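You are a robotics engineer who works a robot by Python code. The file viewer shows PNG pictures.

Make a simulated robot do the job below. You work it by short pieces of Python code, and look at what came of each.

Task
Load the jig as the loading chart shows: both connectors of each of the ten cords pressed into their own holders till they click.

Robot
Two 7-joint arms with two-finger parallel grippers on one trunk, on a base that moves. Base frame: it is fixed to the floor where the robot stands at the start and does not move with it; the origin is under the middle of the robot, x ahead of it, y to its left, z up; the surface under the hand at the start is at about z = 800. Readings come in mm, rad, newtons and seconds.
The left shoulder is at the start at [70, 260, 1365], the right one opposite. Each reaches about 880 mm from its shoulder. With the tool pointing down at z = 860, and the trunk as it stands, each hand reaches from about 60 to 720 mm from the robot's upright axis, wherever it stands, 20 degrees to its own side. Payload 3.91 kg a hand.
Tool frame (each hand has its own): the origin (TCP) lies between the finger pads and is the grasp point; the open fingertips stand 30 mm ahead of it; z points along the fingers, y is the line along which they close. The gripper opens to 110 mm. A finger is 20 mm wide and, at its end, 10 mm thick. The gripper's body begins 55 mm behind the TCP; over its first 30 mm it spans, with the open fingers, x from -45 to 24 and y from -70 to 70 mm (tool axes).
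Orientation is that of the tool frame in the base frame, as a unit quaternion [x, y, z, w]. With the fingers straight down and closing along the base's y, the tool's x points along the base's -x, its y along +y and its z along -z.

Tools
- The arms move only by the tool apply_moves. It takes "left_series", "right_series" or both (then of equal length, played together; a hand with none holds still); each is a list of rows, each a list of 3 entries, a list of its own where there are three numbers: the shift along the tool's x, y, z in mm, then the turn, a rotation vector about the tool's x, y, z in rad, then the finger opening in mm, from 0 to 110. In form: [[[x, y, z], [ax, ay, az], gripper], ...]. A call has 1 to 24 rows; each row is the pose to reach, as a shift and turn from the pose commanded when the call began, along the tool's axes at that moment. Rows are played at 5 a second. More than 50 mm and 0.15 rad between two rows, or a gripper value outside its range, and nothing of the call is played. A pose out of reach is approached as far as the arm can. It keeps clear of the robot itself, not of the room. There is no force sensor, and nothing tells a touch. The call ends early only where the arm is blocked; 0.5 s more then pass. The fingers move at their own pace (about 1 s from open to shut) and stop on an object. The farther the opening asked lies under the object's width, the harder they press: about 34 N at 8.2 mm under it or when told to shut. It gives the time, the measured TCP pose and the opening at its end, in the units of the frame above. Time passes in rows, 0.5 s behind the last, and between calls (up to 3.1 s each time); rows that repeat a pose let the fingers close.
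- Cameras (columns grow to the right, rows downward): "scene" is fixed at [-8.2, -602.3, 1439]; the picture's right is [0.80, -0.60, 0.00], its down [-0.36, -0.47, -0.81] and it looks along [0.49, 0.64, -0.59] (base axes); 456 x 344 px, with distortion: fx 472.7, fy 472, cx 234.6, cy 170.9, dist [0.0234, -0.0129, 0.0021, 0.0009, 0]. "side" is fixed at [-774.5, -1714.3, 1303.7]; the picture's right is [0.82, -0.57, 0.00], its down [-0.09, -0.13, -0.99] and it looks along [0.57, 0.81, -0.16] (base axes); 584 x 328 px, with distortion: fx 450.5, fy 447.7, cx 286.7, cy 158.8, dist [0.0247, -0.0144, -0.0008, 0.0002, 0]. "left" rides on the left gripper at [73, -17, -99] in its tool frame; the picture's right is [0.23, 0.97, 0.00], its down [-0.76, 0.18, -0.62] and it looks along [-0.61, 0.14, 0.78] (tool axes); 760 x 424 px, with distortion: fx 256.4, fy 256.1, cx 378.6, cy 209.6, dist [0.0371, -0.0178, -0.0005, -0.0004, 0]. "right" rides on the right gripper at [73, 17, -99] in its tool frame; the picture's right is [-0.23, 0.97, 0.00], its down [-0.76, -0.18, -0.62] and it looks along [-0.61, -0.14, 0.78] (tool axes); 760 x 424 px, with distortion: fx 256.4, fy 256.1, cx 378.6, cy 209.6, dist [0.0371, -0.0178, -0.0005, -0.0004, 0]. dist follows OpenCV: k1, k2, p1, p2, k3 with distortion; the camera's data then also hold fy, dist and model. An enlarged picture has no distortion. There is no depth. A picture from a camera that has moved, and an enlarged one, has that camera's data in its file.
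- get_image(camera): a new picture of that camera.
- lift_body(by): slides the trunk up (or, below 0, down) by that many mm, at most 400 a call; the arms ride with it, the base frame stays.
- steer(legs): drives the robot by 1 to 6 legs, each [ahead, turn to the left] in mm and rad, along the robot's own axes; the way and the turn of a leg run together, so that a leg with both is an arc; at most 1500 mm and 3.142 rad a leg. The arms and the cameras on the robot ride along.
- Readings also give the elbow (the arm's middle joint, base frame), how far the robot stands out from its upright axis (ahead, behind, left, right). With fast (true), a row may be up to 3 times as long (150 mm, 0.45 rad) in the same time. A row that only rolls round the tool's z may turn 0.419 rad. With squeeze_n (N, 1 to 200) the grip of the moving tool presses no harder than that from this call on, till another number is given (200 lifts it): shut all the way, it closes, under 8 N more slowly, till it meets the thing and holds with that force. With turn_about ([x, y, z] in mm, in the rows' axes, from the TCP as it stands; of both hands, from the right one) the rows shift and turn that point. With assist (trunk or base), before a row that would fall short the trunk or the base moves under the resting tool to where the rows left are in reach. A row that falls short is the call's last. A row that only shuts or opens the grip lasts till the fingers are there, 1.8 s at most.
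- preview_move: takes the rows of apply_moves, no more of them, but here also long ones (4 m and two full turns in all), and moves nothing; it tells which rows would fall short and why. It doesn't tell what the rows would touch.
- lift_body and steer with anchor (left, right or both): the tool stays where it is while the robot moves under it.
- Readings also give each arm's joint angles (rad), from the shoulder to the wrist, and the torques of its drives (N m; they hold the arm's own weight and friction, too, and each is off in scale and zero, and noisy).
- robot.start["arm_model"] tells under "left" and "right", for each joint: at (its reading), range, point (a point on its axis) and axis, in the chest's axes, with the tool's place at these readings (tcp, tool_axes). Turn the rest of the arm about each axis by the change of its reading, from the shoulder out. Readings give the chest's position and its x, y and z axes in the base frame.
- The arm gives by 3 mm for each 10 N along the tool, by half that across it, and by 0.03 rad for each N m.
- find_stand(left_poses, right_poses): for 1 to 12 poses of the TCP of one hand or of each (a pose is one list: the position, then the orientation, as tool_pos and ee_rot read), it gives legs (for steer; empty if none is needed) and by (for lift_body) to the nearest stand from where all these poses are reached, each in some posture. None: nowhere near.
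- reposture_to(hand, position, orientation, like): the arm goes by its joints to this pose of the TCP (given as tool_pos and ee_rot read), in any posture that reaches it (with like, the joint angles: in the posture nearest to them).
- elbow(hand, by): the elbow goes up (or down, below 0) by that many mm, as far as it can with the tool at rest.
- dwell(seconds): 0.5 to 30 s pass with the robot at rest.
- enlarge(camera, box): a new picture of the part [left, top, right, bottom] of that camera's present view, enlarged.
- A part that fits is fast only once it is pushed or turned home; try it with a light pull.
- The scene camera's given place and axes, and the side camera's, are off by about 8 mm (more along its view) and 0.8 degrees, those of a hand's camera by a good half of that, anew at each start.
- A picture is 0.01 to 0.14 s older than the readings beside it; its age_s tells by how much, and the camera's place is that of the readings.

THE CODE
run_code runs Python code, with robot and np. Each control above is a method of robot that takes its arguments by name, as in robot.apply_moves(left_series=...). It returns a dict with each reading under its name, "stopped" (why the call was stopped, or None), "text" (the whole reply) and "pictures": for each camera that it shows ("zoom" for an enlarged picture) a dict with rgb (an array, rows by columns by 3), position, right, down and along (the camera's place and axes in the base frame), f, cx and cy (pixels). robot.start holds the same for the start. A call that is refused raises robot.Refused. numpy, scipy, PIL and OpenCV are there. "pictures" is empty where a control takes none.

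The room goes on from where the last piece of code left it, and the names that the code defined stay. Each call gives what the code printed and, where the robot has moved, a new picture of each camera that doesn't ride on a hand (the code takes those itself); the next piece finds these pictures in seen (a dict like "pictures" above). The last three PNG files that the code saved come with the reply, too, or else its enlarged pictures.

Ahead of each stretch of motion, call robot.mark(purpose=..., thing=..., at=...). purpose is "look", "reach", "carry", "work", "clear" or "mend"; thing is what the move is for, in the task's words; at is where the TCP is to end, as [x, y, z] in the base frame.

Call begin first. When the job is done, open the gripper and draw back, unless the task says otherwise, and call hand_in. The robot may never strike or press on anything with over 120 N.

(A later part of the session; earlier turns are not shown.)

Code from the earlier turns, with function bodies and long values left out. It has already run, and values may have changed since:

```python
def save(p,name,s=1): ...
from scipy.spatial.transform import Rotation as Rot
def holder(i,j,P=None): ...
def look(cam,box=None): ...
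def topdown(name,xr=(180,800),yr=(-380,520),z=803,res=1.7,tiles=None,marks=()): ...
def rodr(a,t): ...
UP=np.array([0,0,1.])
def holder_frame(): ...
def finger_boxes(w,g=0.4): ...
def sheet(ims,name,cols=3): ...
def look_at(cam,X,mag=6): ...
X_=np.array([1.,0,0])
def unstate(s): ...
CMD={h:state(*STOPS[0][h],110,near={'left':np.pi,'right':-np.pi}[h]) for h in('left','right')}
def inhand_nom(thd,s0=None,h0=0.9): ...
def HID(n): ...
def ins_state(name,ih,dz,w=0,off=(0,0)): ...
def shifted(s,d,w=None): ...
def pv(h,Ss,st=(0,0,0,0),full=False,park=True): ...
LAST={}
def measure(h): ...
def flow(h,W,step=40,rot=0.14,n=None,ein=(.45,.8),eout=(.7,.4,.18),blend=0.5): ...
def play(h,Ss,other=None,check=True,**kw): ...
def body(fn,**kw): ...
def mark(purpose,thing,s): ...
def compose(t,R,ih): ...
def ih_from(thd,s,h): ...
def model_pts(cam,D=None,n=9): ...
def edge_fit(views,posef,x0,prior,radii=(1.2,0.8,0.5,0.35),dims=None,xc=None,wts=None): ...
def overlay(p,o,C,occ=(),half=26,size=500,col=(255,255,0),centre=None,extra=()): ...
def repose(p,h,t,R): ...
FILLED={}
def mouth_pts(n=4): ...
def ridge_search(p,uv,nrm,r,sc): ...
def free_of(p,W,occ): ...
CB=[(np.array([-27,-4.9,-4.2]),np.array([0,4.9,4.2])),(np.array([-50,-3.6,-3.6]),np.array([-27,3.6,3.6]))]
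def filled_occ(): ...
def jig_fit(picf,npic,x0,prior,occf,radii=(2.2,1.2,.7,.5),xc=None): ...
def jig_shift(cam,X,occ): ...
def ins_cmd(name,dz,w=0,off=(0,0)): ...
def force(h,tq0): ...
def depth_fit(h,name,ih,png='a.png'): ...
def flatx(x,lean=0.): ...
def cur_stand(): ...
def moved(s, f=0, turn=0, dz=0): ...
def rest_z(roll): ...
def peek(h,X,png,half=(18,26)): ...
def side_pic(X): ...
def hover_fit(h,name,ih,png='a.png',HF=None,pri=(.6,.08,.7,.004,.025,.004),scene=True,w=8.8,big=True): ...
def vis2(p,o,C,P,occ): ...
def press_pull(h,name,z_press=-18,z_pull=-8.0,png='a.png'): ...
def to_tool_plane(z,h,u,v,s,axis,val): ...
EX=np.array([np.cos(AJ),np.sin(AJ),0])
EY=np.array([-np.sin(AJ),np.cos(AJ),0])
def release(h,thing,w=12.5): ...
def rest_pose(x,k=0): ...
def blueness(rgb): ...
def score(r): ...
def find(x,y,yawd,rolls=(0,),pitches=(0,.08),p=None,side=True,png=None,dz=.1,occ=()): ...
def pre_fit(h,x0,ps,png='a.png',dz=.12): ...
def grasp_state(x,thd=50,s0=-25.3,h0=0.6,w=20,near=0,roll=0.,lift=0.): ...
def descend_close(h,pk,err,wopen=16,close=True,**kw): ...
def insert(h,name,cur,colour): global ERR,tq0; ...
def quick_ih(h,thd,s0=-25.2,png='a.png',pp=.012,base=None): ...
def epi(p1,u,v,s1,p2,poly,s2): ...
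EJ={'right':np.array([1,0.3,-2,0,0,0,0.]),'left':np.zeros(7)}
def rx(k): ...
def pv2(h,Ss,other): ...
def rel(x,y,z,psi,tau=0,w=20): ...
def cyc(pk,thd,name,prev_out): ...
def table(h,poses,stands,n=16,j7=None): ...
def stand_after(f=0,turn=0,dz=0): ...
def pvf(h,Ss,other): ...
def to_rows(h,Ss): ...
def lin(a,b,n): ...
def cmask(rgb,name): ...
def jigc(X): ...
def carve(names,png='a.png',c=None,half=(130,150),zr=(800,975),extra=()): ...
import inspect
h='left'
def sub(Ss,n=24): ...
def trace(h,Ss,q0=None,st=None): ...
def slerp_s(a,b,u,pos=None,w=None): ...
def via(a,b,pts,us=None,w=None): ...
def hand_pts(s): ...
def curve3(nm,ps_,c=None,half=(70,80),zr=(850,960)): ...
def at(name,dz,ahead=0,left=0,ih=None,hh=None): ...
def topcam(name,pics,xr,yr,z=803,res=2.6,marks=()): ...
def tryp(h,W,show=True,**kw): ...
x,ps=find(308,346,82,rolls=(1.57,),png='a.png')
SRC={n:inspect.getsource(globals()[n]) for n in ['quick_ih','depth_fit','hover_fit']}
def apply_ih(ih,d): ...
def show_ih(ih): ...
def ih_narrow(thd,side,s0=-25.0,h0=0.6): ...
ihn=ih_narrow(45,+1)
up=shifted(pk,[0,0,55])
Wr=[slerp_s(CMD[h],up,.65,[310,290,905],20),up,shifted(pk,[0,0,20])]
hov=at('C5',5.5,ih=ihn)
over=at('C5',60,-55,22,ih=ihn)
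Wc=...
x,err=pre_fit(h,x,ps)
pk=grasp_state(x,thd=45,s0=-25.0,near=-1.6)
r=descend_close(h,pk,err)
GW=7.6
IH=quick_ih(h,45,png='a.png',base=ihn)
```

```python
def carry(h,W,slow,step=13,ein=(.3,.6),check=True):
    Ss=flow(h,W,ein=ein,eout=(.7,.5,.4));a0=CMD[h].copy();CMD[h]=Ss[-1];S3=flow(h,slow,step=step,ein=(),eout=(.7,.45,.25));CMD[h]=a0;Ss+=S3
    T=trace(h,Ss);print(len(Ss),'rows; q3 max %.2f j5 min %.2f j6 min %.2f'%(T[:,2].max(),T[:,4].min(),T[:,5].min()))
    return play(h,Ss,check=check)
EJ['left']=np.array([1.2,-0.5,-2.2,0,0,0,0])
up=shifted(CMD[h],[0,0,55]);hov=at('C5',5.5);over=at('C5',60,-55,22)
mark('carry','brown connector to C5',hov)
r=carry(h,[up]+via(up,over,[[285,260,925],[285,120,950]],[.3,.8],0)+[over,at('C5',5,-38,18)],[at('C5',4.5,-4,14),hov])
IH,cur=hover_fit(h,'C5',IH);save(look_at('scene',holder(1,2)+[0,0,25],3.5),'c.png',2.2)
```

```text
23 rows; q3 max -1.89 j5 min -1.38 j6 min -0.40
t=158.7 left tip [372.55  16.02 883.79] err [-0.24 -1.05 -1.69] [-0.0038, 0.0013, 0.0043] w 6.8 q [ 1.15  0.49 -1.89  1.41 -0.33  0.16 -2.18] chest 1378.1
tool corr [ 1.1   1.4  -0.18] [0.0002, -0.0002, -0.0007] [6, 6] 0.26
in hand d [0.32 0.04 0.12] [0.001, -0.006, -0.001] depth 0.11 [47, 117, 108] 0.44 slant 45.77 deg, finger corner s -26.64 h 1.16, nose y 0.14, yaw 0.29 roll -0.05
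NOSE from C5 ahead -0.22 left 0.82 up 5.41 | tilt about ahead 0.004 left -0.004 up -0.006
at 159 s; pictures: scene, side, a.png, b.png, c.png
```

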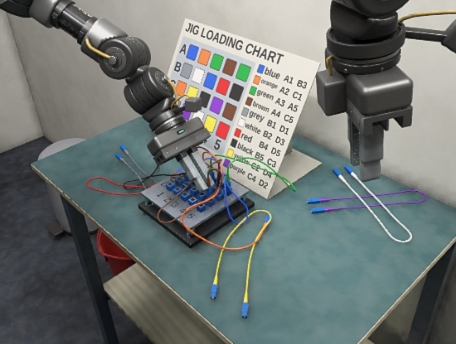

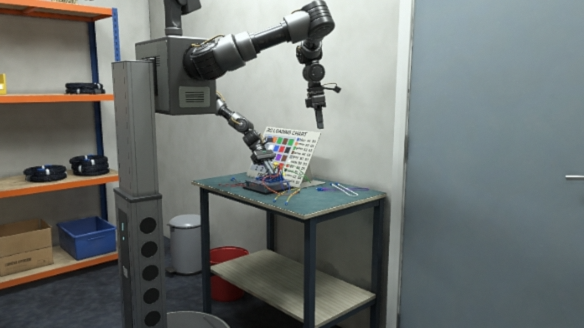

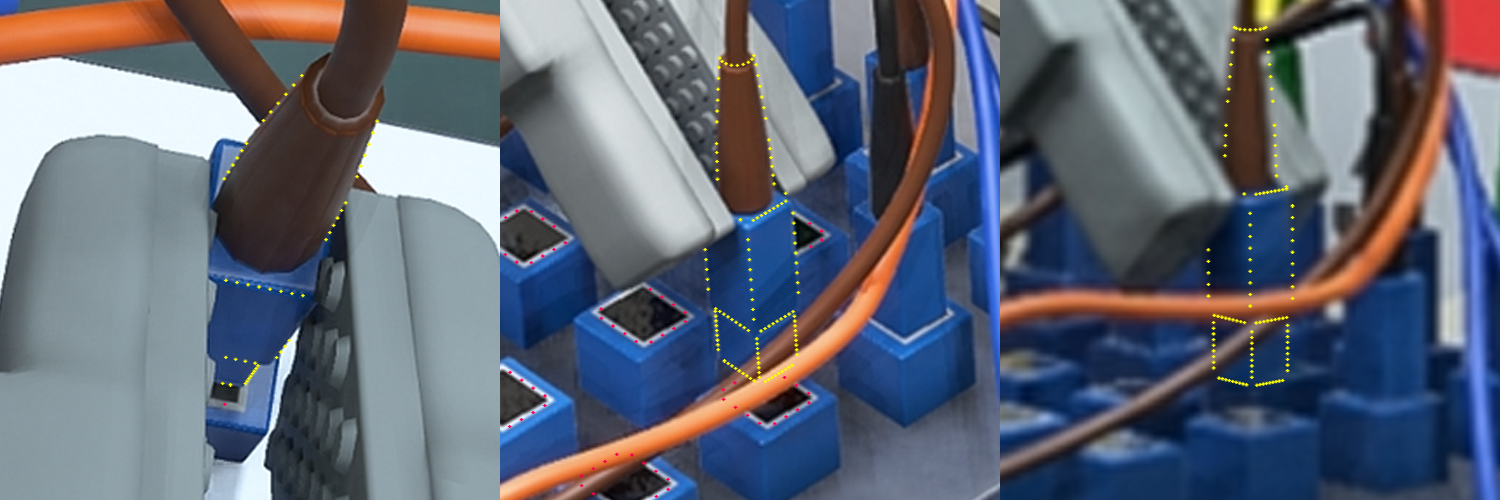

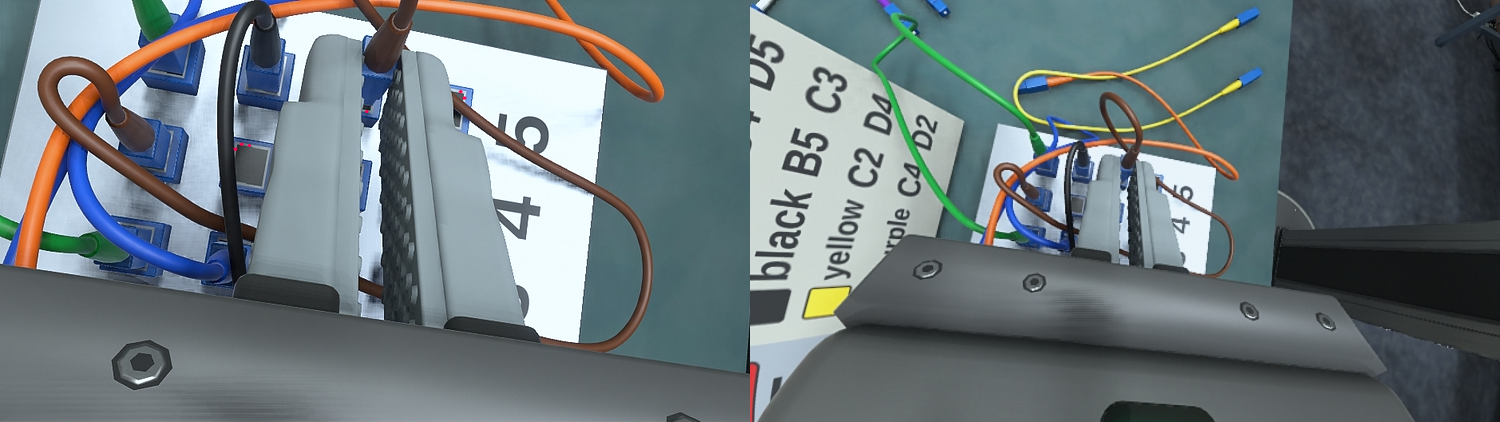

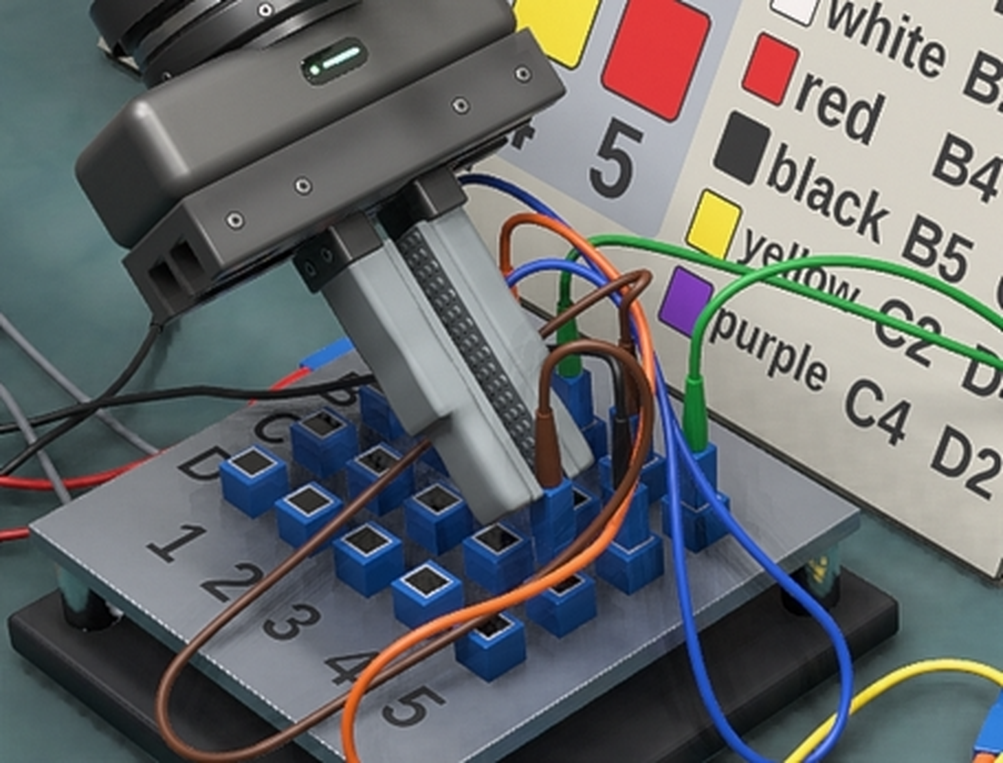

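```python
print(insert(h,'C5',cur,'brown'))
topdown('c.png',xr=(210,480),yr=(130,430),res=3.2,tiles=[[l,t,l+80,t+60] for t in(130,165) for l in(60,115)])
```

```text
t=159.9 left tip [373.98  14.99 876.19] err [ 0.82 -1.37  0.64] [-0.0025, 0.0095, 0.0034] w 6.8 q [ 1.13  0.48 -1.89  1.38 -0.32  0.18 -2.18] chest 1378.1
force [ 0.86 -2.22 -7.31]
nose from C5 ahead 0.16 left 0.04 up -1.46 | tilt -0.008 0.001 0.002 [10, 8] 0.19 lag [0.14 0.22 3.01]
NOT ENTERED
False
at 160 s; pictures: scene, side, b.png, c.png
```

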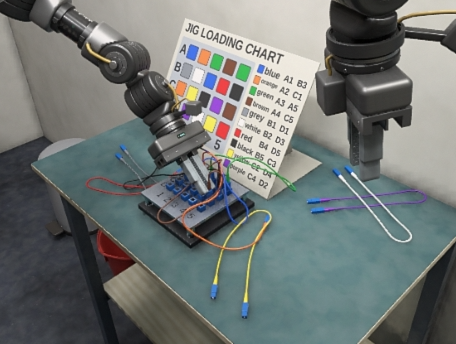

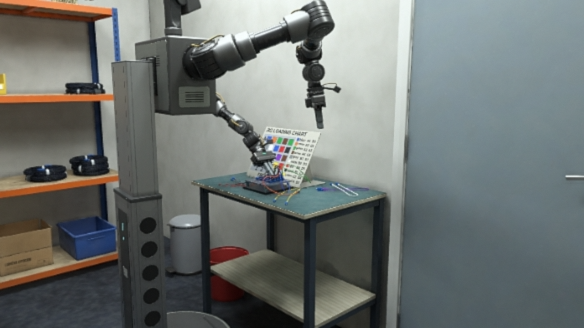

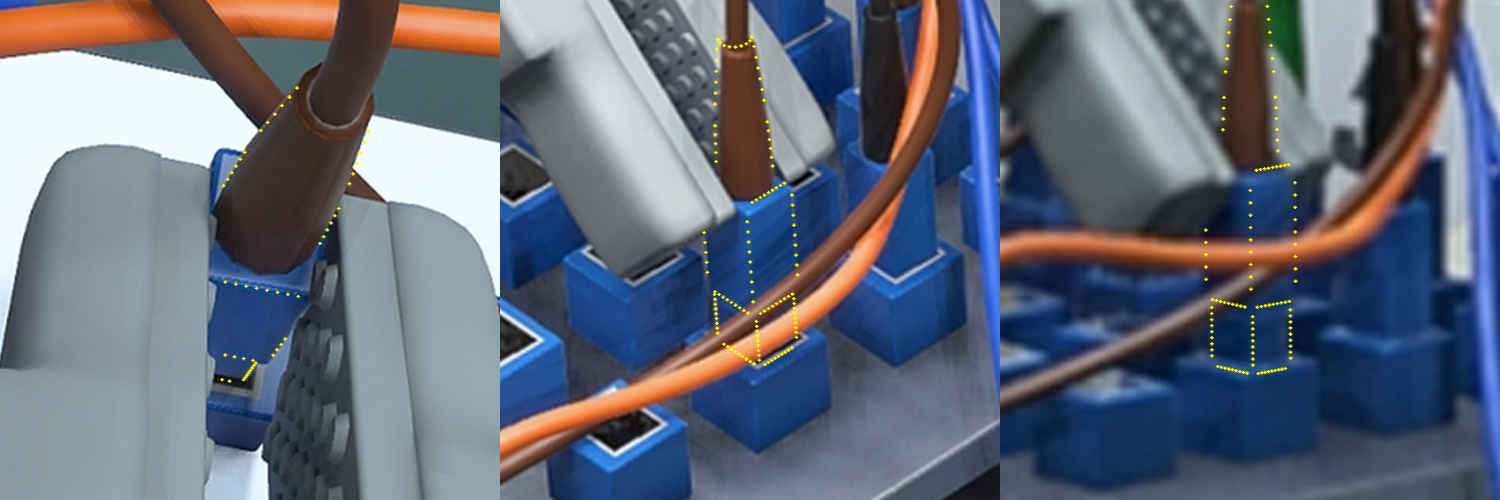

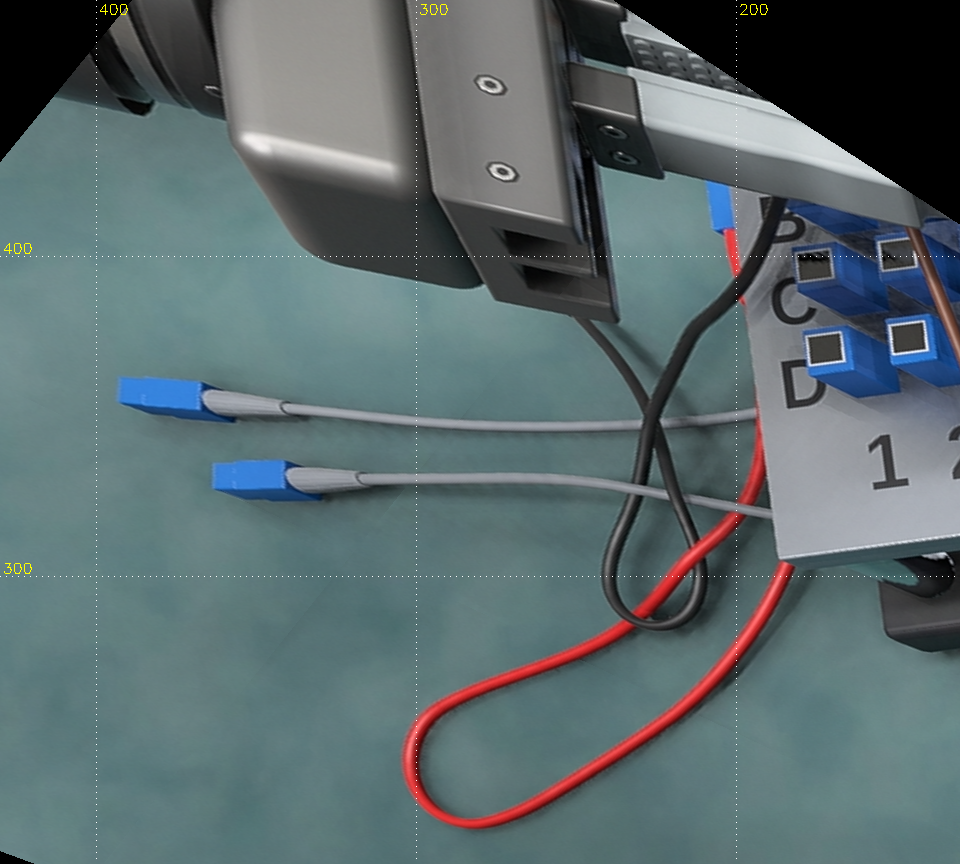

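```python
def world_fit(name,o0=None,png='a.png',occ=None,h_=None,dzs=(0,-1.5,1.5)):
    H=holder(*HID(name));ps=look_at('scene',H+[0,0,15]);pd=side_pic(H+[0,0,15]);C0=holder_frame();o0=H+[0,0,-10.3] if o0 is None else o0
    oc=[(holder(*HID(n))-[0,0,9],holder_frame(),CB) for n in FILLED if n!=name]+[(H,np.stack([EX,EY,UP],1),[(np.array([-7,-7.5,-13.]),np.array([7,7.5,0.]))])]
    if h_: t,R=measure(h_);oc.append((t,R,finger_boxes(GW,0.2)))
    best=None
    for dz in dzs:
        r=edge_fit([(ps,oc),(pd,oc)],lambda x,k:(o0+x[0]*EX+x[1]*EY+x[2]*UP,Rot.from_rotvec(x[3:6]).as_matrix()@C0),[0,0,dz,0,0,0],np.array([.7,.7,3,.015,.015,.01]),radii=(1.2,.8,.5,.35),wts=[1,.6],xc=np.zeros(6))
        if best is None or score(r)>score(best): best=r
    x=best[0];o=o0+x[0]*EX+x[1]*EY+x[2]*UP;C=Rot.from_rotvec(x[3:6]).as_matrix()@C0;d=o-H
    print(name,'nose ahead %.2f left %.2f up %.2f'%(d@EX,d@EY,d[2]),np.round(x[3:],3),best[2],round(best[3],2))
    if png: sheet([overlay(p,o,C,oc,half=30,size=650,centre=H+[0,0,18]) for p in(ps,pd)],png)
    return d
world_fit('C5',holder(2,4)+[0,0,-2],h_='left');save(look_at('left',holder(2,4),6),'b.png',1.6)
```

```text
C5 nose ahead 0.77 left 1.26 up -1.59 [ 0.03 -0.01  0.01] [101, 95] 0.52
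at 160 s; pictures: a.png, b.png
```

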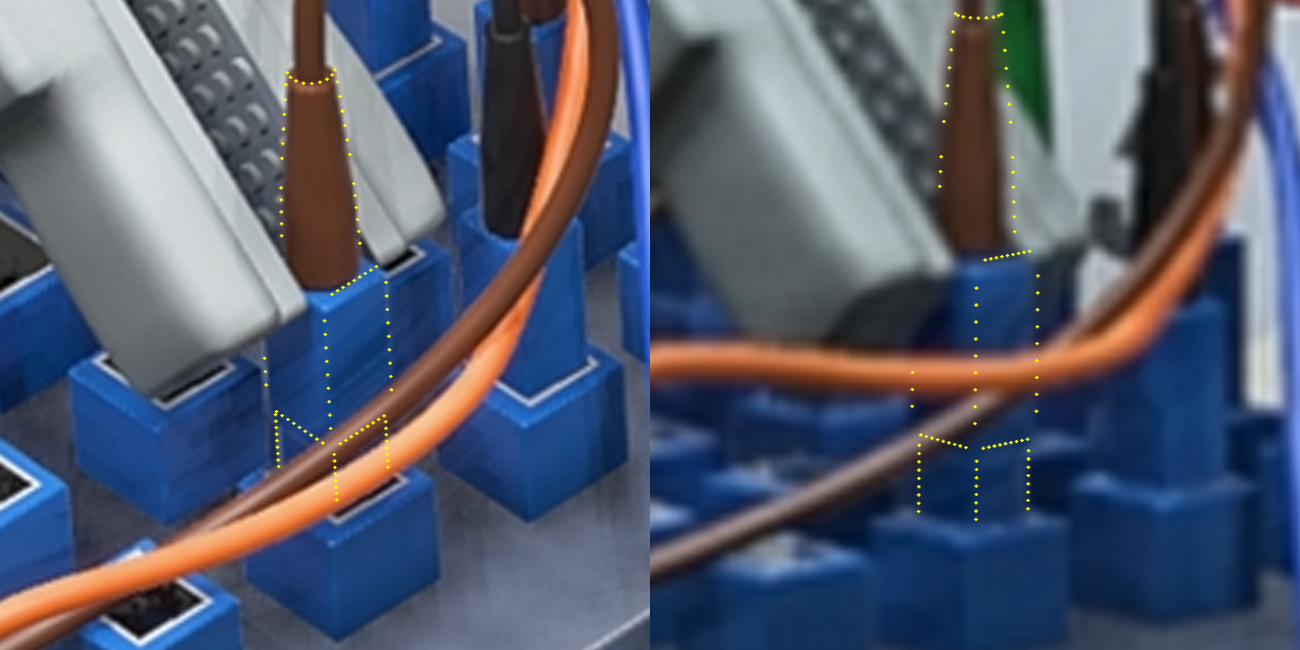

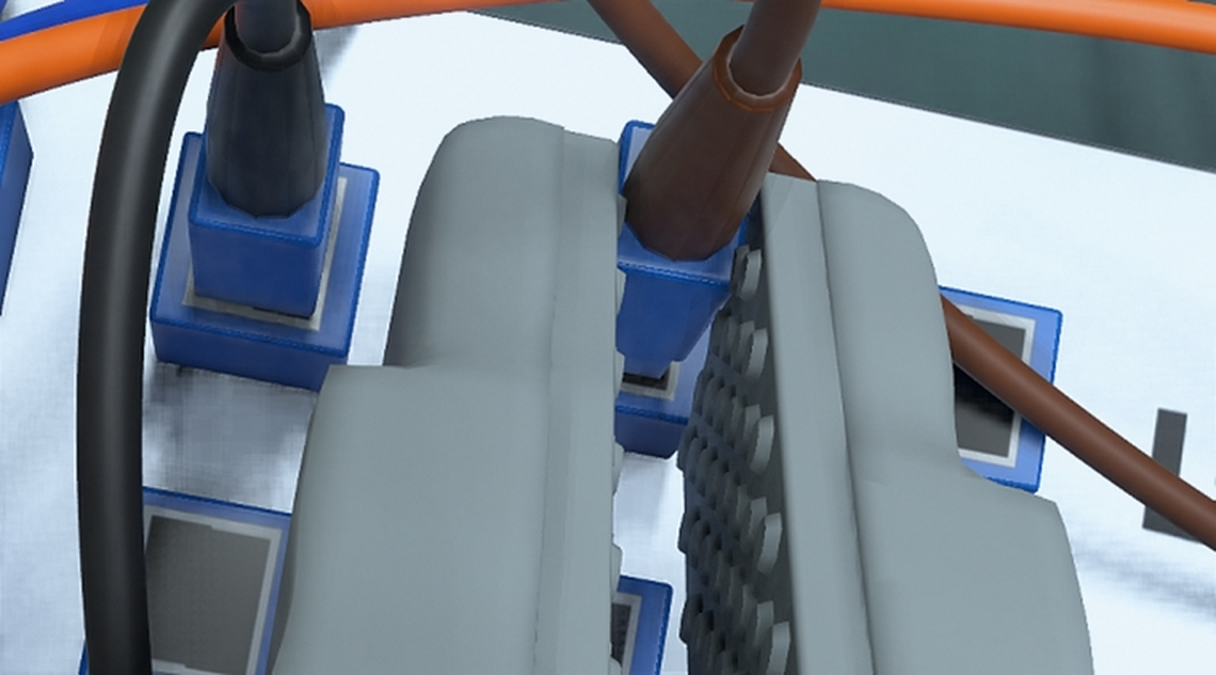

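```python
d,c=press_pull(h,'C5',png='b.png');world_fit('C5',h_='left')
```

```text
t=161.8 left tip [375.24  14.94 868.72] err [ 2.08 -1.43 -3.33] [-0.0022, 0.0016, -0.0002] w 6.8 q [ 1.12  0.47 -1.89  1.36 -0.32  0.18 -2.19] chest 1376.7
force [1.11 0.98 4.82]
nose from C5 ahead 0.10 left -0.32 up -9.66 | tilt 0.001 0.003 0.002 [17, 12] 0.42 lag [ 0.2  -0.31 -1.66]
C5 nose ahead 0.57 left 0.96 up -9.39 [ 0.05 -0.   -0.  ] [58, 59] 0.63
at 162 s; pictures: scene, side, b.png, a.png
```

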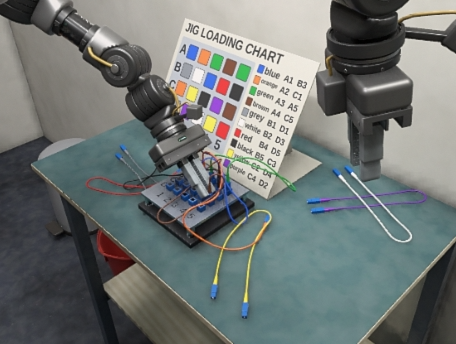

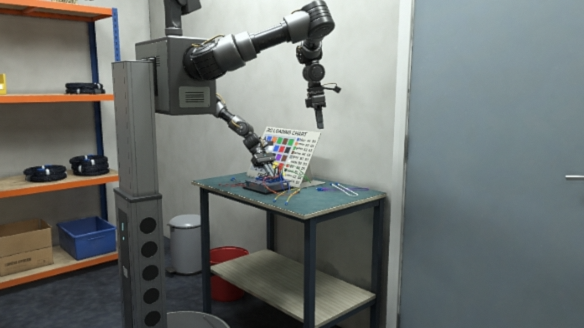

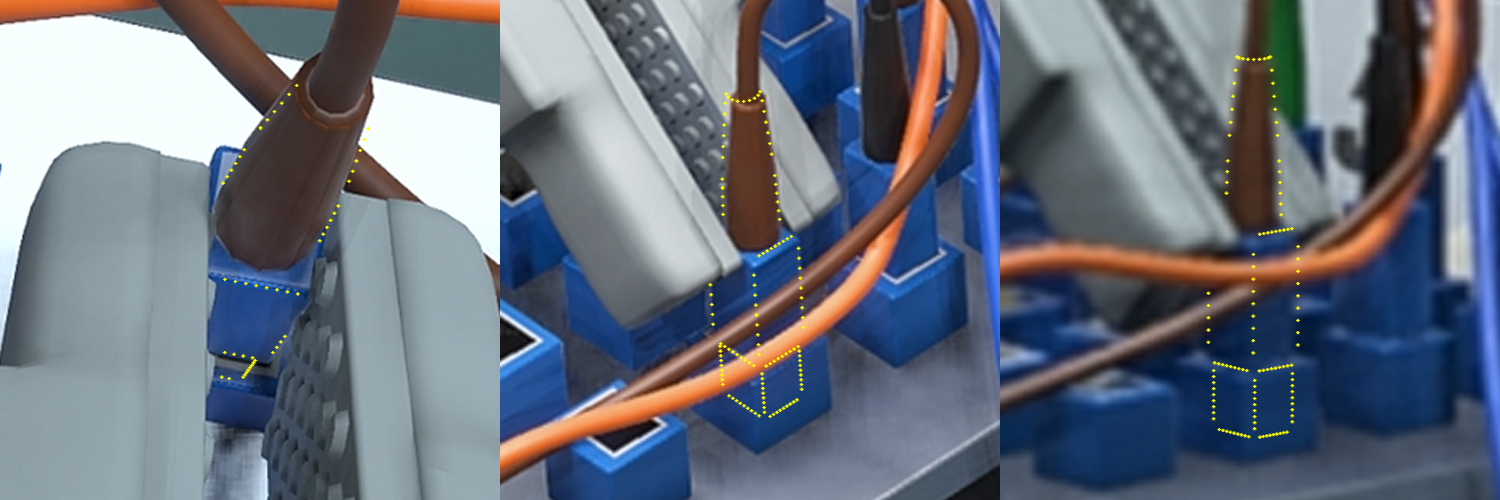

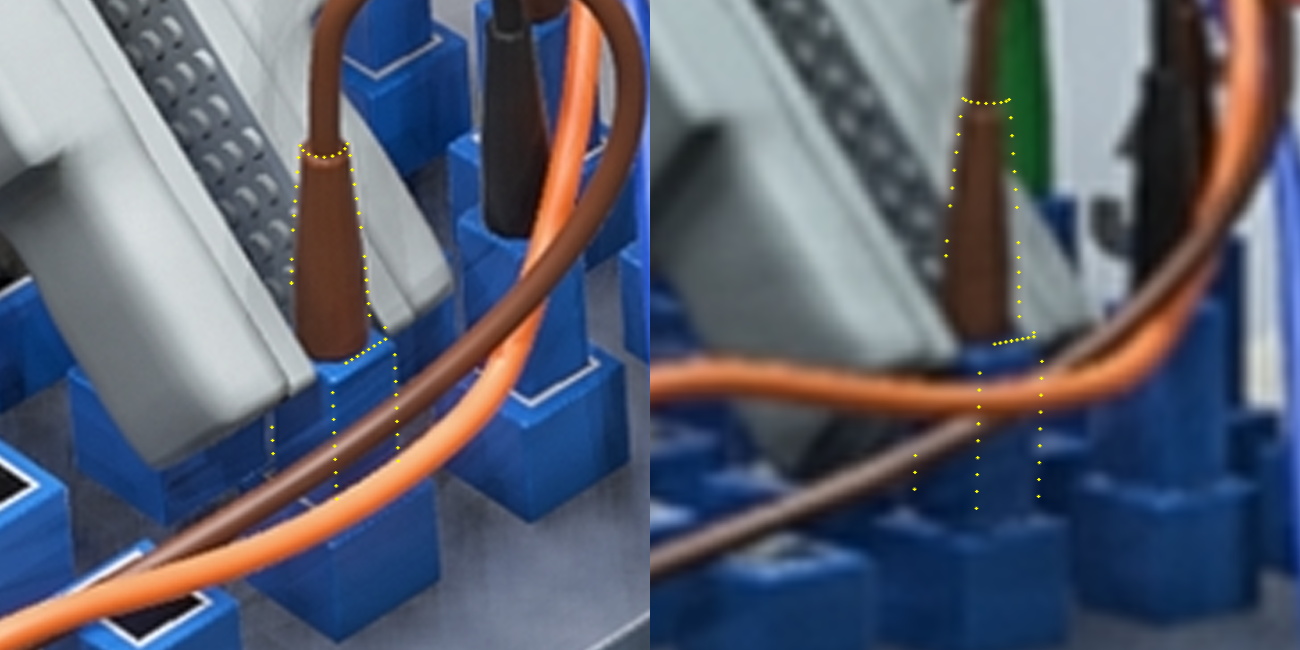

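```python
FILLED['C5']='brown';GW=8.8
x=np.array([406,169.5,np.radians(2),0,0.04,0]);TH=58;S0=-27.4
pk=grasp_state(x,thd=TH,s0=S0,near=3.1,w=18);up=shifted(pk,[0,0,70]);print(pk,hand_pts(pk)[:8].round())
a=shifted(CMD[h],0,10.4);z=unstate(a)[1][:,2];out=shifted(a,-55*z+[0,0,8])
W=[out,np.r_[355,100,950,-0.9,0.35,0,18],np.r_[360,150,955,0.8,0,-0.05,18],np.r_[375,178,935,2.6,-0.35,0,18],up,shifted(pk,[0,0,22])]
Ss=tryp(h,W,ein=(.25,.5,.8));print(trace(h,Ss)[::4,:7])
ihx=inhand_nom(TH,S0-1,1.2);hov=at('B4',5.5,ih=ihx);over=at('B4',60,-75,4,ih=ihx)
Wc=[pk,up]+via(up,over,[[370,190,935],[335,160,960],[325,80,960]],[.12,.5,.9],0)+[over,at('B4',5,-62,2,ih=ihx),hov,at('B4',-18,ih=ihx)]
Ss=tryp(h,W+Wc);print(trace(h,Ss)[-40::4,:7]);print(pv(h,W+Wc,park=False))
save(look_at('scene',[315,220,803],6),'a.png',2.2)
```

```text
[387.2  168.84 806.34   3.18  -0.52   0.    18.  ] [[387.  99. 902.]
 [372.  98. 929.]
 [382. 239. 902.]
 [367. 238. 929.]
 [327.  97. 868.]
 [312.  96. 894.]
 [322. 237. 868.]
 [307. 236. 894.]]
40 ok q3 max -1.40 j5 min -1.33 j6 min -0.97 j2 min 0.42 end [ 0.85  0.57 -1.49  1.6  -0.68 -0.95  2.1 ]
[[ 1.14  0.5  -1.88  1.41 -0.33  0.17 -2.18]
 [ 1.3   0.63 -1.87  1.77 -0.59 -0.23 -1.77]
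 [ 1.39  0.52 -1.85  1.84 -0.96 -0.43 -1.03]
 [ 1.41  0.44 -1.81  1.76 -1.2  -0.37 -0.41]
 [ 1.39  0.42 -1.75  1.66 -1.3  -0.27  0.07]
 [ 1.35  0.46 -1.66  1.58 -1.33 -0.19  0.48]
 [ 1.28  0.54 -1.56  1.58 -1.29 -0.19  0.91]
 [ 1.18  0.64 -1.47  1.66 -1.21 -0.29  1.37]
 [ 1.07  0.69 -1.41  1.76 -1.1  -0.54  1.85]
 [ 0.91  0.61 -1.41  1.72 -0.93 -0.93  2.22]]
66 L21,22,23:j3, 5 q3 max -1.35 j5 min -1.47 j6 min -1.12 j2 min -0.38 end [ 1.23 -0.26 -2.57  1.4  -1.23 -1.12  0.7 ]
[[ 1.21  0.61 -1.49  1.63 -1.24 -0.25  1.23]
 [ 1.1   0.68 -1.42  1.73 -1.13 -0.45  1.71]
 [ 0.96  0.65 -1.4   1.76 -1.   -0.81  2.15]
 [ 0.87  0.59 -1.4   1.69 -0.9  -0.99  2.21]
 [ 1.15  0.52 -1.57  1.85 -1.46 -0.87  2.38]
 [ 1.44  0.28 -2.04  1.91 -1.46 -0.73  2.33]
 [ 1.55 -0.   -2.34  1.97 -1.47 -0.72  2.22]
 [ 1.57 -0.25 -2.51  1.96 -1.47 -0.69  1.95]
 [ 1.54 -0.36 -2.57  1.89 -1.47 -0.78  1.5 ]
 [ 1.25 -0.32 -2.57  1.52 -1.47 -1.08  0.97]]
L11,12,13,14:j3, 5
at 162 s; pictures: scene, side, a.png
```

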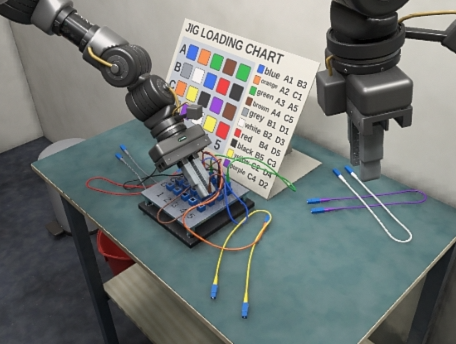

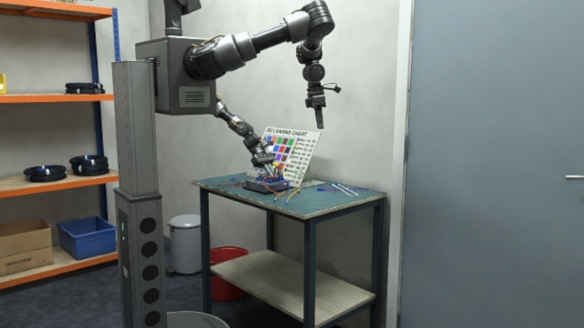

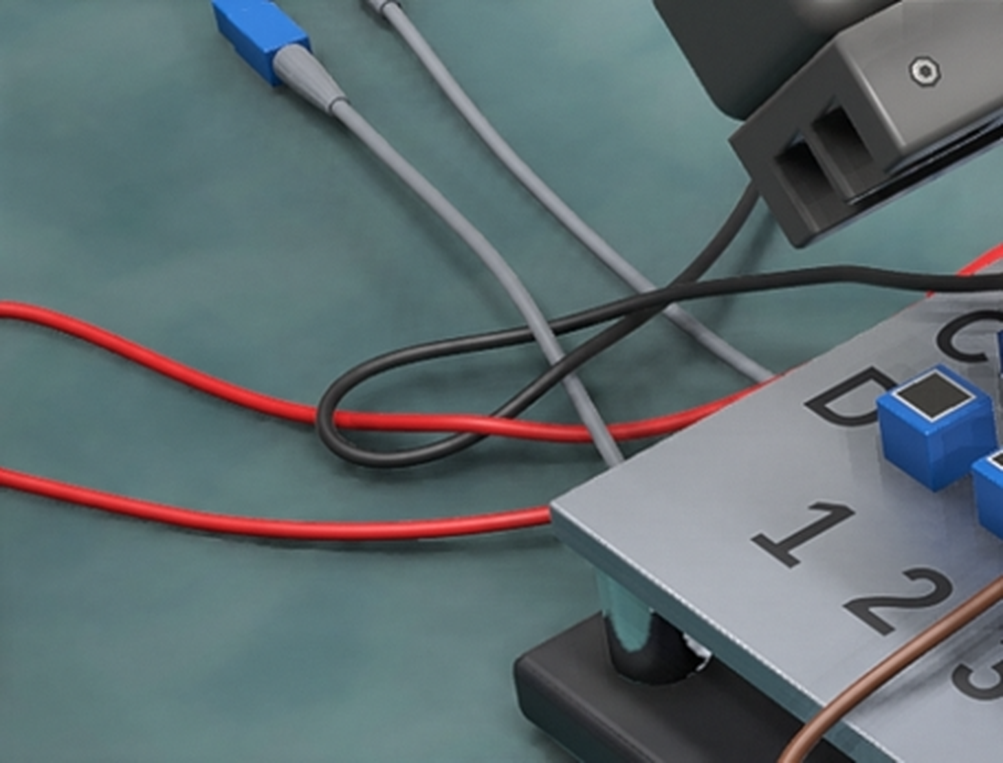

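```python
qpk=trace(h,flow(h,W+[pk]))[-1,:7];print(qpk)
def tr_from(h,s0,q0,W,st=None):
    a0=CMD[h].copy();CMD[h]=np.array(s0);Ss=flow(h,W,step=20,rot=.1);CMD[h]=a0;T=trace(h,Ss,q0,st);return Ss,T
for TH_ in(58,54):
  ihx=inhand_nom(TH_,S0-1,1.2);hov=at('B4',5.5,ih=ihx)
  for ah,dz,dt in((-75,60,0),(-60,50,-.25),(-50,50,-.25),(-45,45,-.35)):
    over=at('B4',dz,ah,4,ih=ihx);over[4]+=dt
    Wc=[up,np.r_[368,185,930,2.7,-0.35,0,0],np.r_[350,150,950,1.5,0,-.15,0],np.r_[345,85,950,0.45,0.4,-.15,0],over,at('B4',5,ah+8,2,ih=ihx),hov,at('B4',-18,ih=ihx)]
    Ss,T=tr_from(h,pk,qpk,Wc);print(TH_,ah,dz,dt,'err %.3f'%T[:,7].max(),T[:,:7].min(0),T[-1,:7],pv(h,W+[pk]+Wc,park=False))
```

```text
[ 0.83  0.55 -1.54  1.54 -0.57 -0.92  2.03]
58 -75 60 0 err 0.145 [ 0.84 -0.4  -2.57  1.4  -1.47 -1.12  0.7 ] [ 1.23 -0.26 -2.57  1.4  -1.23 -1.12  0.7 ] L12,13,14:j3, 5
58 -60 50 -0.25 err 0.117 [ 0.84 -0.35 -2.57  1.4  -1.47 -1.12  0.63] [ 1.23 -0.26 -2.57  1.4  -1.23 -1.12  0.7 ] L13,14:j3, 5
58 -50 50 -0.25 err 0.107 [ 0.84 -0.33 -2.57  1.4  -1.47 -1.12  0.61] [ 1.23 -0.26 -2.57  1.4  -1.23 -1.12  0.7 ] L13:j3, 5
58 -45 45 -0.35 err 0.064 [ 0.84 -0.31 -2.57  1.4  -1.47 -1.12  0.51] [ 1.23 -0.26 -2.57  1.4  -1.23 -1.12  0.7 ] L13:j3, 5
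54 -75 60 0 err 0.091 [ 0.84 -0.4  -2.57  1.45 -1.47 -1.04  0.64] [ 1.28 -0.25 -2.57  1.45 -1.14 -1.04  0.64] L12,13:j2, 3, 5
54 -60 50 -0.25 err 0.000 [ 0.84 -0.33 -2.57  1.45 -1.47 -1.04  0.59] [ 1.28 -0.25 -2.57  1.45 -1.14 -1.04  0.64] L13:j3, 5
54 -50 50 -0.25 err 0.000 [ 0.84 -0.26 -2.56  1.45 -1.47 -1.08  0.57] [ 1.28 -0.25 -2.56  1.45 -1.14 -1.05  0.63] ok
54 -45 45 -0.35 err 0.000 [ 0.84 -0.18 -2.45  1.45 -1.47 -1.16  0.43] [ 1.25 -0.18 -2.45  1.45 -1.15 -1.12  0.51] ok
at 162 s; pictures: scene, side
```

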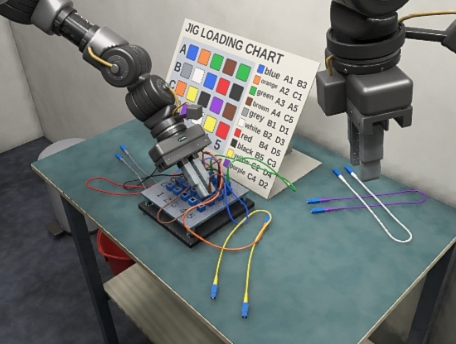

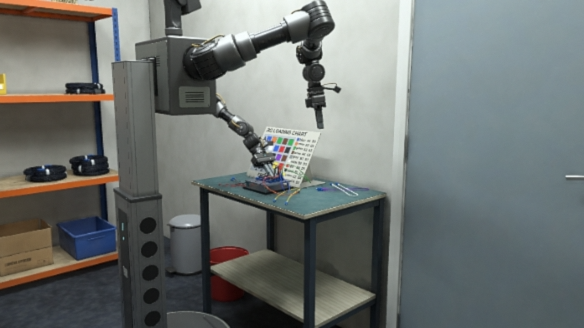

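```python
ih58=inhand_nom(58,-28.4,1.2);ih50=inhand_nom(50,-26.3,1.2)
poses=[pk,at('B4',50,-65,0,ih=ih58),at('B4',5,-60,0,ih=ih58),at('B4',-18,ih=ih58),at('D5',45,-25,0,ih=ih50),at('D5',-18,ih=ih50),at('C3',45,-45,0,ih=ih50),at('B1',50,-60,0,ih=ih50),at('D1',30,-20,ih=ih50),
 grasp_state(np.array([413,283,.82,0,0,0]),near=3.9-6.28),grasp_state(np.array([330,361,1.54,0,0,0]),near=-1.6),grasp_state(np.array([433,201,.14,0,0,0]),near=3.2)]
sts=[(f,tn,dz) for f in(0,-50,-100) for tn in(0,-.2,.15) for dz in(0,50,-50)]
m,Q=table(h,poses,[stand_after(*s) for s in sts],n=24)
for s,mm in zip(sts,m): print(s,mm)
print(LAST['trunk travel left (down, up)'])
```

```text
(0, 0, 0) [0.86 0.2  0.31 0.42 0.29 0.48 0.32 0.37 0.38 0.3  0.14 0.88]
(0, 0, 50) [0.8  0.32 0.36 0.45 0.39 0.45 0.41 0.45 0.46 0.71 0.24 0.81]
(0, 0, -50) [0.63 0.16 0.24 0.45 0.19 0.38 0.22 0.29 0.3  0.27 0.14 0.86]
(0, -0.2, 0) [0.81 0.11 0.2  0.4  0.16 0.36 0.19 0.25 0.27 0.32 0.15 0.86]
(0, -0.2, 50) [0.97 0.18 0.25 0.37 0.26 0.48 0.3  0.33 0.33 0.46 0.22 1.02]
(0, -0.2, -50) [0.66 0.02 0.11 0.32 0.07 0.26 0.11 0.18 0.19 0.13 0.14 0.7 ]
(0, 0.15, 0) [0.68 0.34 0.33 0.37 0.38 0.37 0.41 0.46 0.48 0.62 0.18 0.7 ]
(0, 0.15, 50) [0.63 0.32 0.29 0.33 0.36 0.34 0.47 0.52 0.42 0.54 0.19 0.63]
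(0, 0.15, -50) [0.69 0.25 0.35 0.4  0.28 0.41 0.3  0.37 0.39 0.22 0.12 0.76]
(-50, 0, 0) [0.79 0.38 0.47 0.5  0.41 0.51 0.45 0.5  0.51 0.71 0.22 0.81]
(-50, 0, 50) [0.72 0.45 0.38 0.45 0.51 0.45 0.55 0.56 0.5  0.63 0.11 0.73]
(-50, 0, -50) [0.71 0.29 0.38 0.55 0.31 0.51 0.34 0.41 0.42 0.29 0.15 0.87]
(-50, -0.2, 0) [0.92 0.24 0.32 0.47 0.3  0.51 0.34 0.39 0.4  0.34 0.17 1.01]
(-50, -0.2, 50) [0.97 0.33 0.42 0.57 0.4  0.59 0.43 0.47 0.48 0.34 0.27 0.97]
(-50, -0.2, -50) [ 0.7   0.17  0.25  0.46 -1.    0.39  0.24 -1.    0.33  0.25  0.16  0.85]
(-50, 0.15, 0) [0.59 0.4  0.36 0.36 0.41 0.33 0.53 0.59 0.6  0.3  0.05 0.61]
(-50, 0.15, 50) [0.52 0.35 0.34 0.29 0.38 0.31 0.48 0.61 0.59 0.4  0.15 0.52]
(-50, 0.15, -50) [0.63 0.4  0.41 0.4  0.4  0.37 0.42 0.49 0.51 0.34 0.17 0.67]
(-100, 0, 0) [ 0.7   0.52  0.5   0.47  0.53  0.47  0.59  0.65  0.67  0.61 -1.    0.72]
(-100, 0, 50) [ 0.62  0.5   0.46  0.4   0.48  0.4   0.62  0.73  0.71  0.48 -1.    0.61]
(-100, 0, -50) [0.74 0.42 0.52 0.54 0.13 0.53 0.47 0.52 0.55 0.31 0.16 0.78]
(-100, -0.2, 0) [0.91 0.38 0.49 0.59 0.43 0.63 0.45 0.52 0.54 0.42 0.22 0.99]
(-100, -0.2, 50) [0.9  0.48 0.41 0.61 0.56 0.64 0.57 0.6  0.55 0.57 0.28 0.9 ]
(-100, -0.2, -50) [0.74 0.31 0.39 0.61 0.32 0.53 0.37 0.43 0.45 0.28 0.19 1.03]
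(-100, 0.15, 0) [ 0.47  0.4   0.37  0.3   0.32  0.31  0.5   0.6   0.61  0.35 -1.    0.49]
(-100, 0.15, 50) [ 0.36  0.34  0.31  0.2   0.31  0.24  0.45  0.56  0.57 -1.   -1.    0.33]
(-100, 0.15, -50) [ 0.53  0.44  0.41  0.36  0.39  0.35  0.5   0.61  0.62  0.43 -1.    0.57]
[-887.0, 53.0]
at 162 s; pictures: none, as the robot has not moved
```

```python
ihx=ih58;hov=at('B4',5.5,ih=ihx);over=at('B4',55,-66,4,ih=ihx);over[4]-=.15
Wc=[up,np.r_[368,185,930,2.7,-0.35,0,0],np.r_[345,150,955,1.5,0,-.15,0],np.r_[335,85,955,0.45,0.45,-.15,0],over,at('B4',5,-58,2,ih=ihx),hov,at('B4',-18,ih=ihx)]
for s in((0,0,45),(-50,0,0),(-70,0,0),(-50,0,30),(-80,-.1,20)):
    st=stand_after(*s);Ss,T=tr_from(h,CMD[h],None,W+[pk]+Wc,st);print(s,'err %.3f'%T[3:,7].max(),T[3:,:7].min(0),T[-1,:7])
    for nm,ih_ in(('D5',ih50),):
        Ss,T=tr_from(h,Wc[-1],T[-1,:7],[at(nm,45,-25,0,ih=ih_),at(nm,-18,ih=ih_)],st);print('   ',nm,T[:,7].max().round(3),T[:,:7].min(0))
```

```text
(0, 0, 45) err 0.163 [ 0.69 -0.33 -2.57  1.26 -1.47 -1.17 -2.12] [ 1.13 -0.22 -2.57  1.26 -0.98 -1.16  0.42]
    D5 0.0 [ 1.12 -0.23 -2.53  1.29 -1.47 -1.24  0.44]
(-50, 0, 0) err 0.000 [ 0.81 -0.22 -2.57  1.29 -1.47 -1.18 -2.07] [ 1.27 -0.21 -2.57  1.3  -0.93 -1.05  0.38]
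    D5 0.0 [ 1.27 -0.21 -2.54  1.33 -1.33 -1.08  0.39]
(-70, 0, 0) err 0.000 [ 0.81 -0.12 -2.44  1.16 -1.47 -1.31 -2.08] [ 1.25 -0.12 -2.44  1.26 -0.77 -1.1   0.08]
    D5 0.0 [ 1.22 -0.11 -2.41  1.3  -1.25 -1.17  0.09]
(-50, 0, 30) err 0.000 [ 0.73 -0.15 -2.49  1.21 -1.46 -1.36 -2.11] [ 1.18 -0.15 -2.49  1.21 -0.74 -1.11  0.11]
    D5 0.0 [ 1.16 -0.14 -2.46  1.25 -1.21 -1.21  0.1 ]
(-80, -0.1, 20) err 0.000 [ 0.75 -0.03 -2.46  1.22 -1.47 -1.35 -2.09] [ 1.22 -0.03 -2.46  1.26 -0.76 -1.12  0.13]
    D5 0.0 [ 1.19 -0.02 -2.43  1.29 -1.24 -1.2   0.13]
at 162 s; pictures: none, as the robot has not moved
```

```python
out=release(h,'brown connector in C5',w=10.4);out[2]+=8
play(h,flow(h,[out],ein=(.25,.5),eout=(.7,.4)))
mark('reach','red connector',pk);r=body(robot.steer,legs=[[-60,0]]);print(CMD,cur_stand())
W=[np.r_[325,110,945,-0.6,0.3,0,18],np.r_[350,155,952,1.0,0,-0.05,18],np.r_[372,176,935,2.6,-0.33,0,18],up,shifted(pk,[0,0,36])]
Ss=tryp(h,W,ein=(.4,.8));save(look_at('scene',holder(1,2)+[0,0,25],3.2),'c.png',2.2)
```

```text
t=162.7 left tip [376.17  14.59 870.78] err [ 3.01 -1.77 -1.27] [-0.0031, 0.0026, 0.0044] w 10.8 q [ 1.12  0.47 -1.89  1.36 -0.32  0.18 -2.19] chest 1377.1
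t=164.0 left tip [369.99  53.63 922.74] err [ 2.13 -1.73 -1.72] [-0.0027, 0.0035, 0.0036] w 10.8 q [ 1.21  0.61 -1.87  1.54 -0.38  0.17 -2.16] chest 1377.1
base [-220.1, -38.4, 0.012] chest [-219.3, -42.3, 1377.9] None
{'left': array([309.83,  55.7 , 921.81,  -1.43,   0.8 ,  -0.  ,  10.4 ]), 'right': array([ 304.13, -332.52, 1132.06,   -0.49,    0.15,   -0.  ,   20.  ])} [-219.3   -42.3     0.01]
38 ok q3 max -1.25 j5 min -1.37 j6 min -0.90 j2 min 0.37 end [ 0.84  0.5  -1.32  1.41 -0.72 -0.88  1.94]
at 166 s; pictures: scene, side, c.png
```

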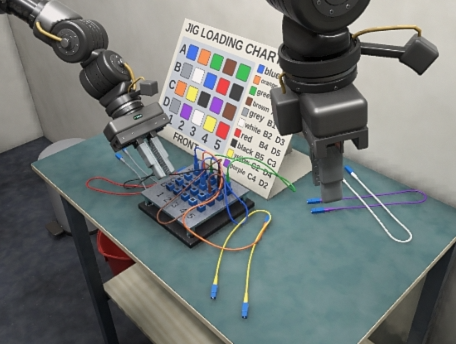

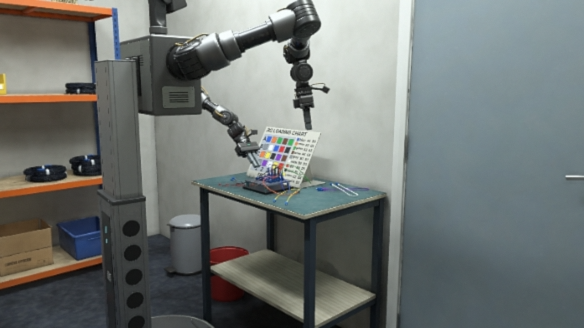

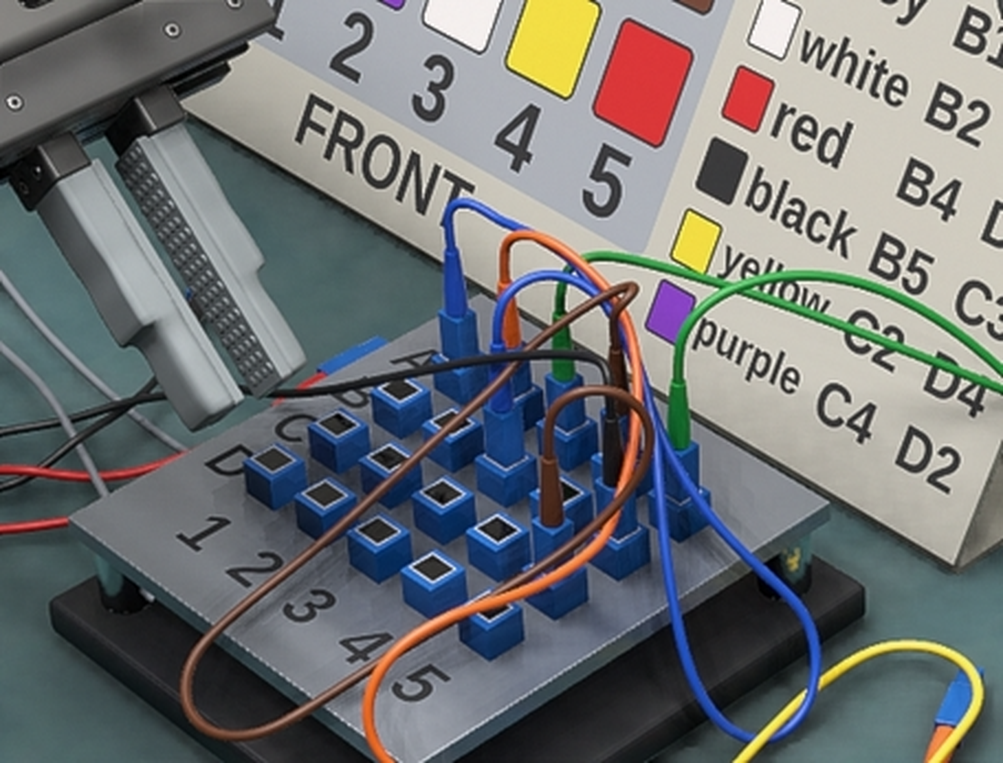

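```python
for w_ in W: w_[6]=14
W[-1]=shifted(pk,[0,3,42],14);W[-2]=shifted(pk,[0,5,75],14)
r=play(h,flow(h,W,ein=(.4,.8)))
x,err=pre_fit(h,x,None)
pH=look_at('left',[385,160,805],3);save(pH,'b.png',1.8)
save(look('left'),'c.png',1.6)
```

```text
t=174.2 left tip [386.31 170.89 849.12] err [-0.89 -0.96  0.78] [-0.0068, -0.0027, 0.0032] w 13.7 q [ 0.92  0.52 -1.44  1.43 -0.72 -0.84  2.04] chest 1378.4
conn [404.92 169.27] yaw 1.6 dz 0.0 pitch 4.1 roll -0.2 tool corr [ 0.09  0.02 -0.18] [109] 0.37
err [-0.8  -0.93  0.61] [-0.0068, -0.0027, 0.0032]
at 174 s; pictures: scene, side, a.png, b.png, c.png
```

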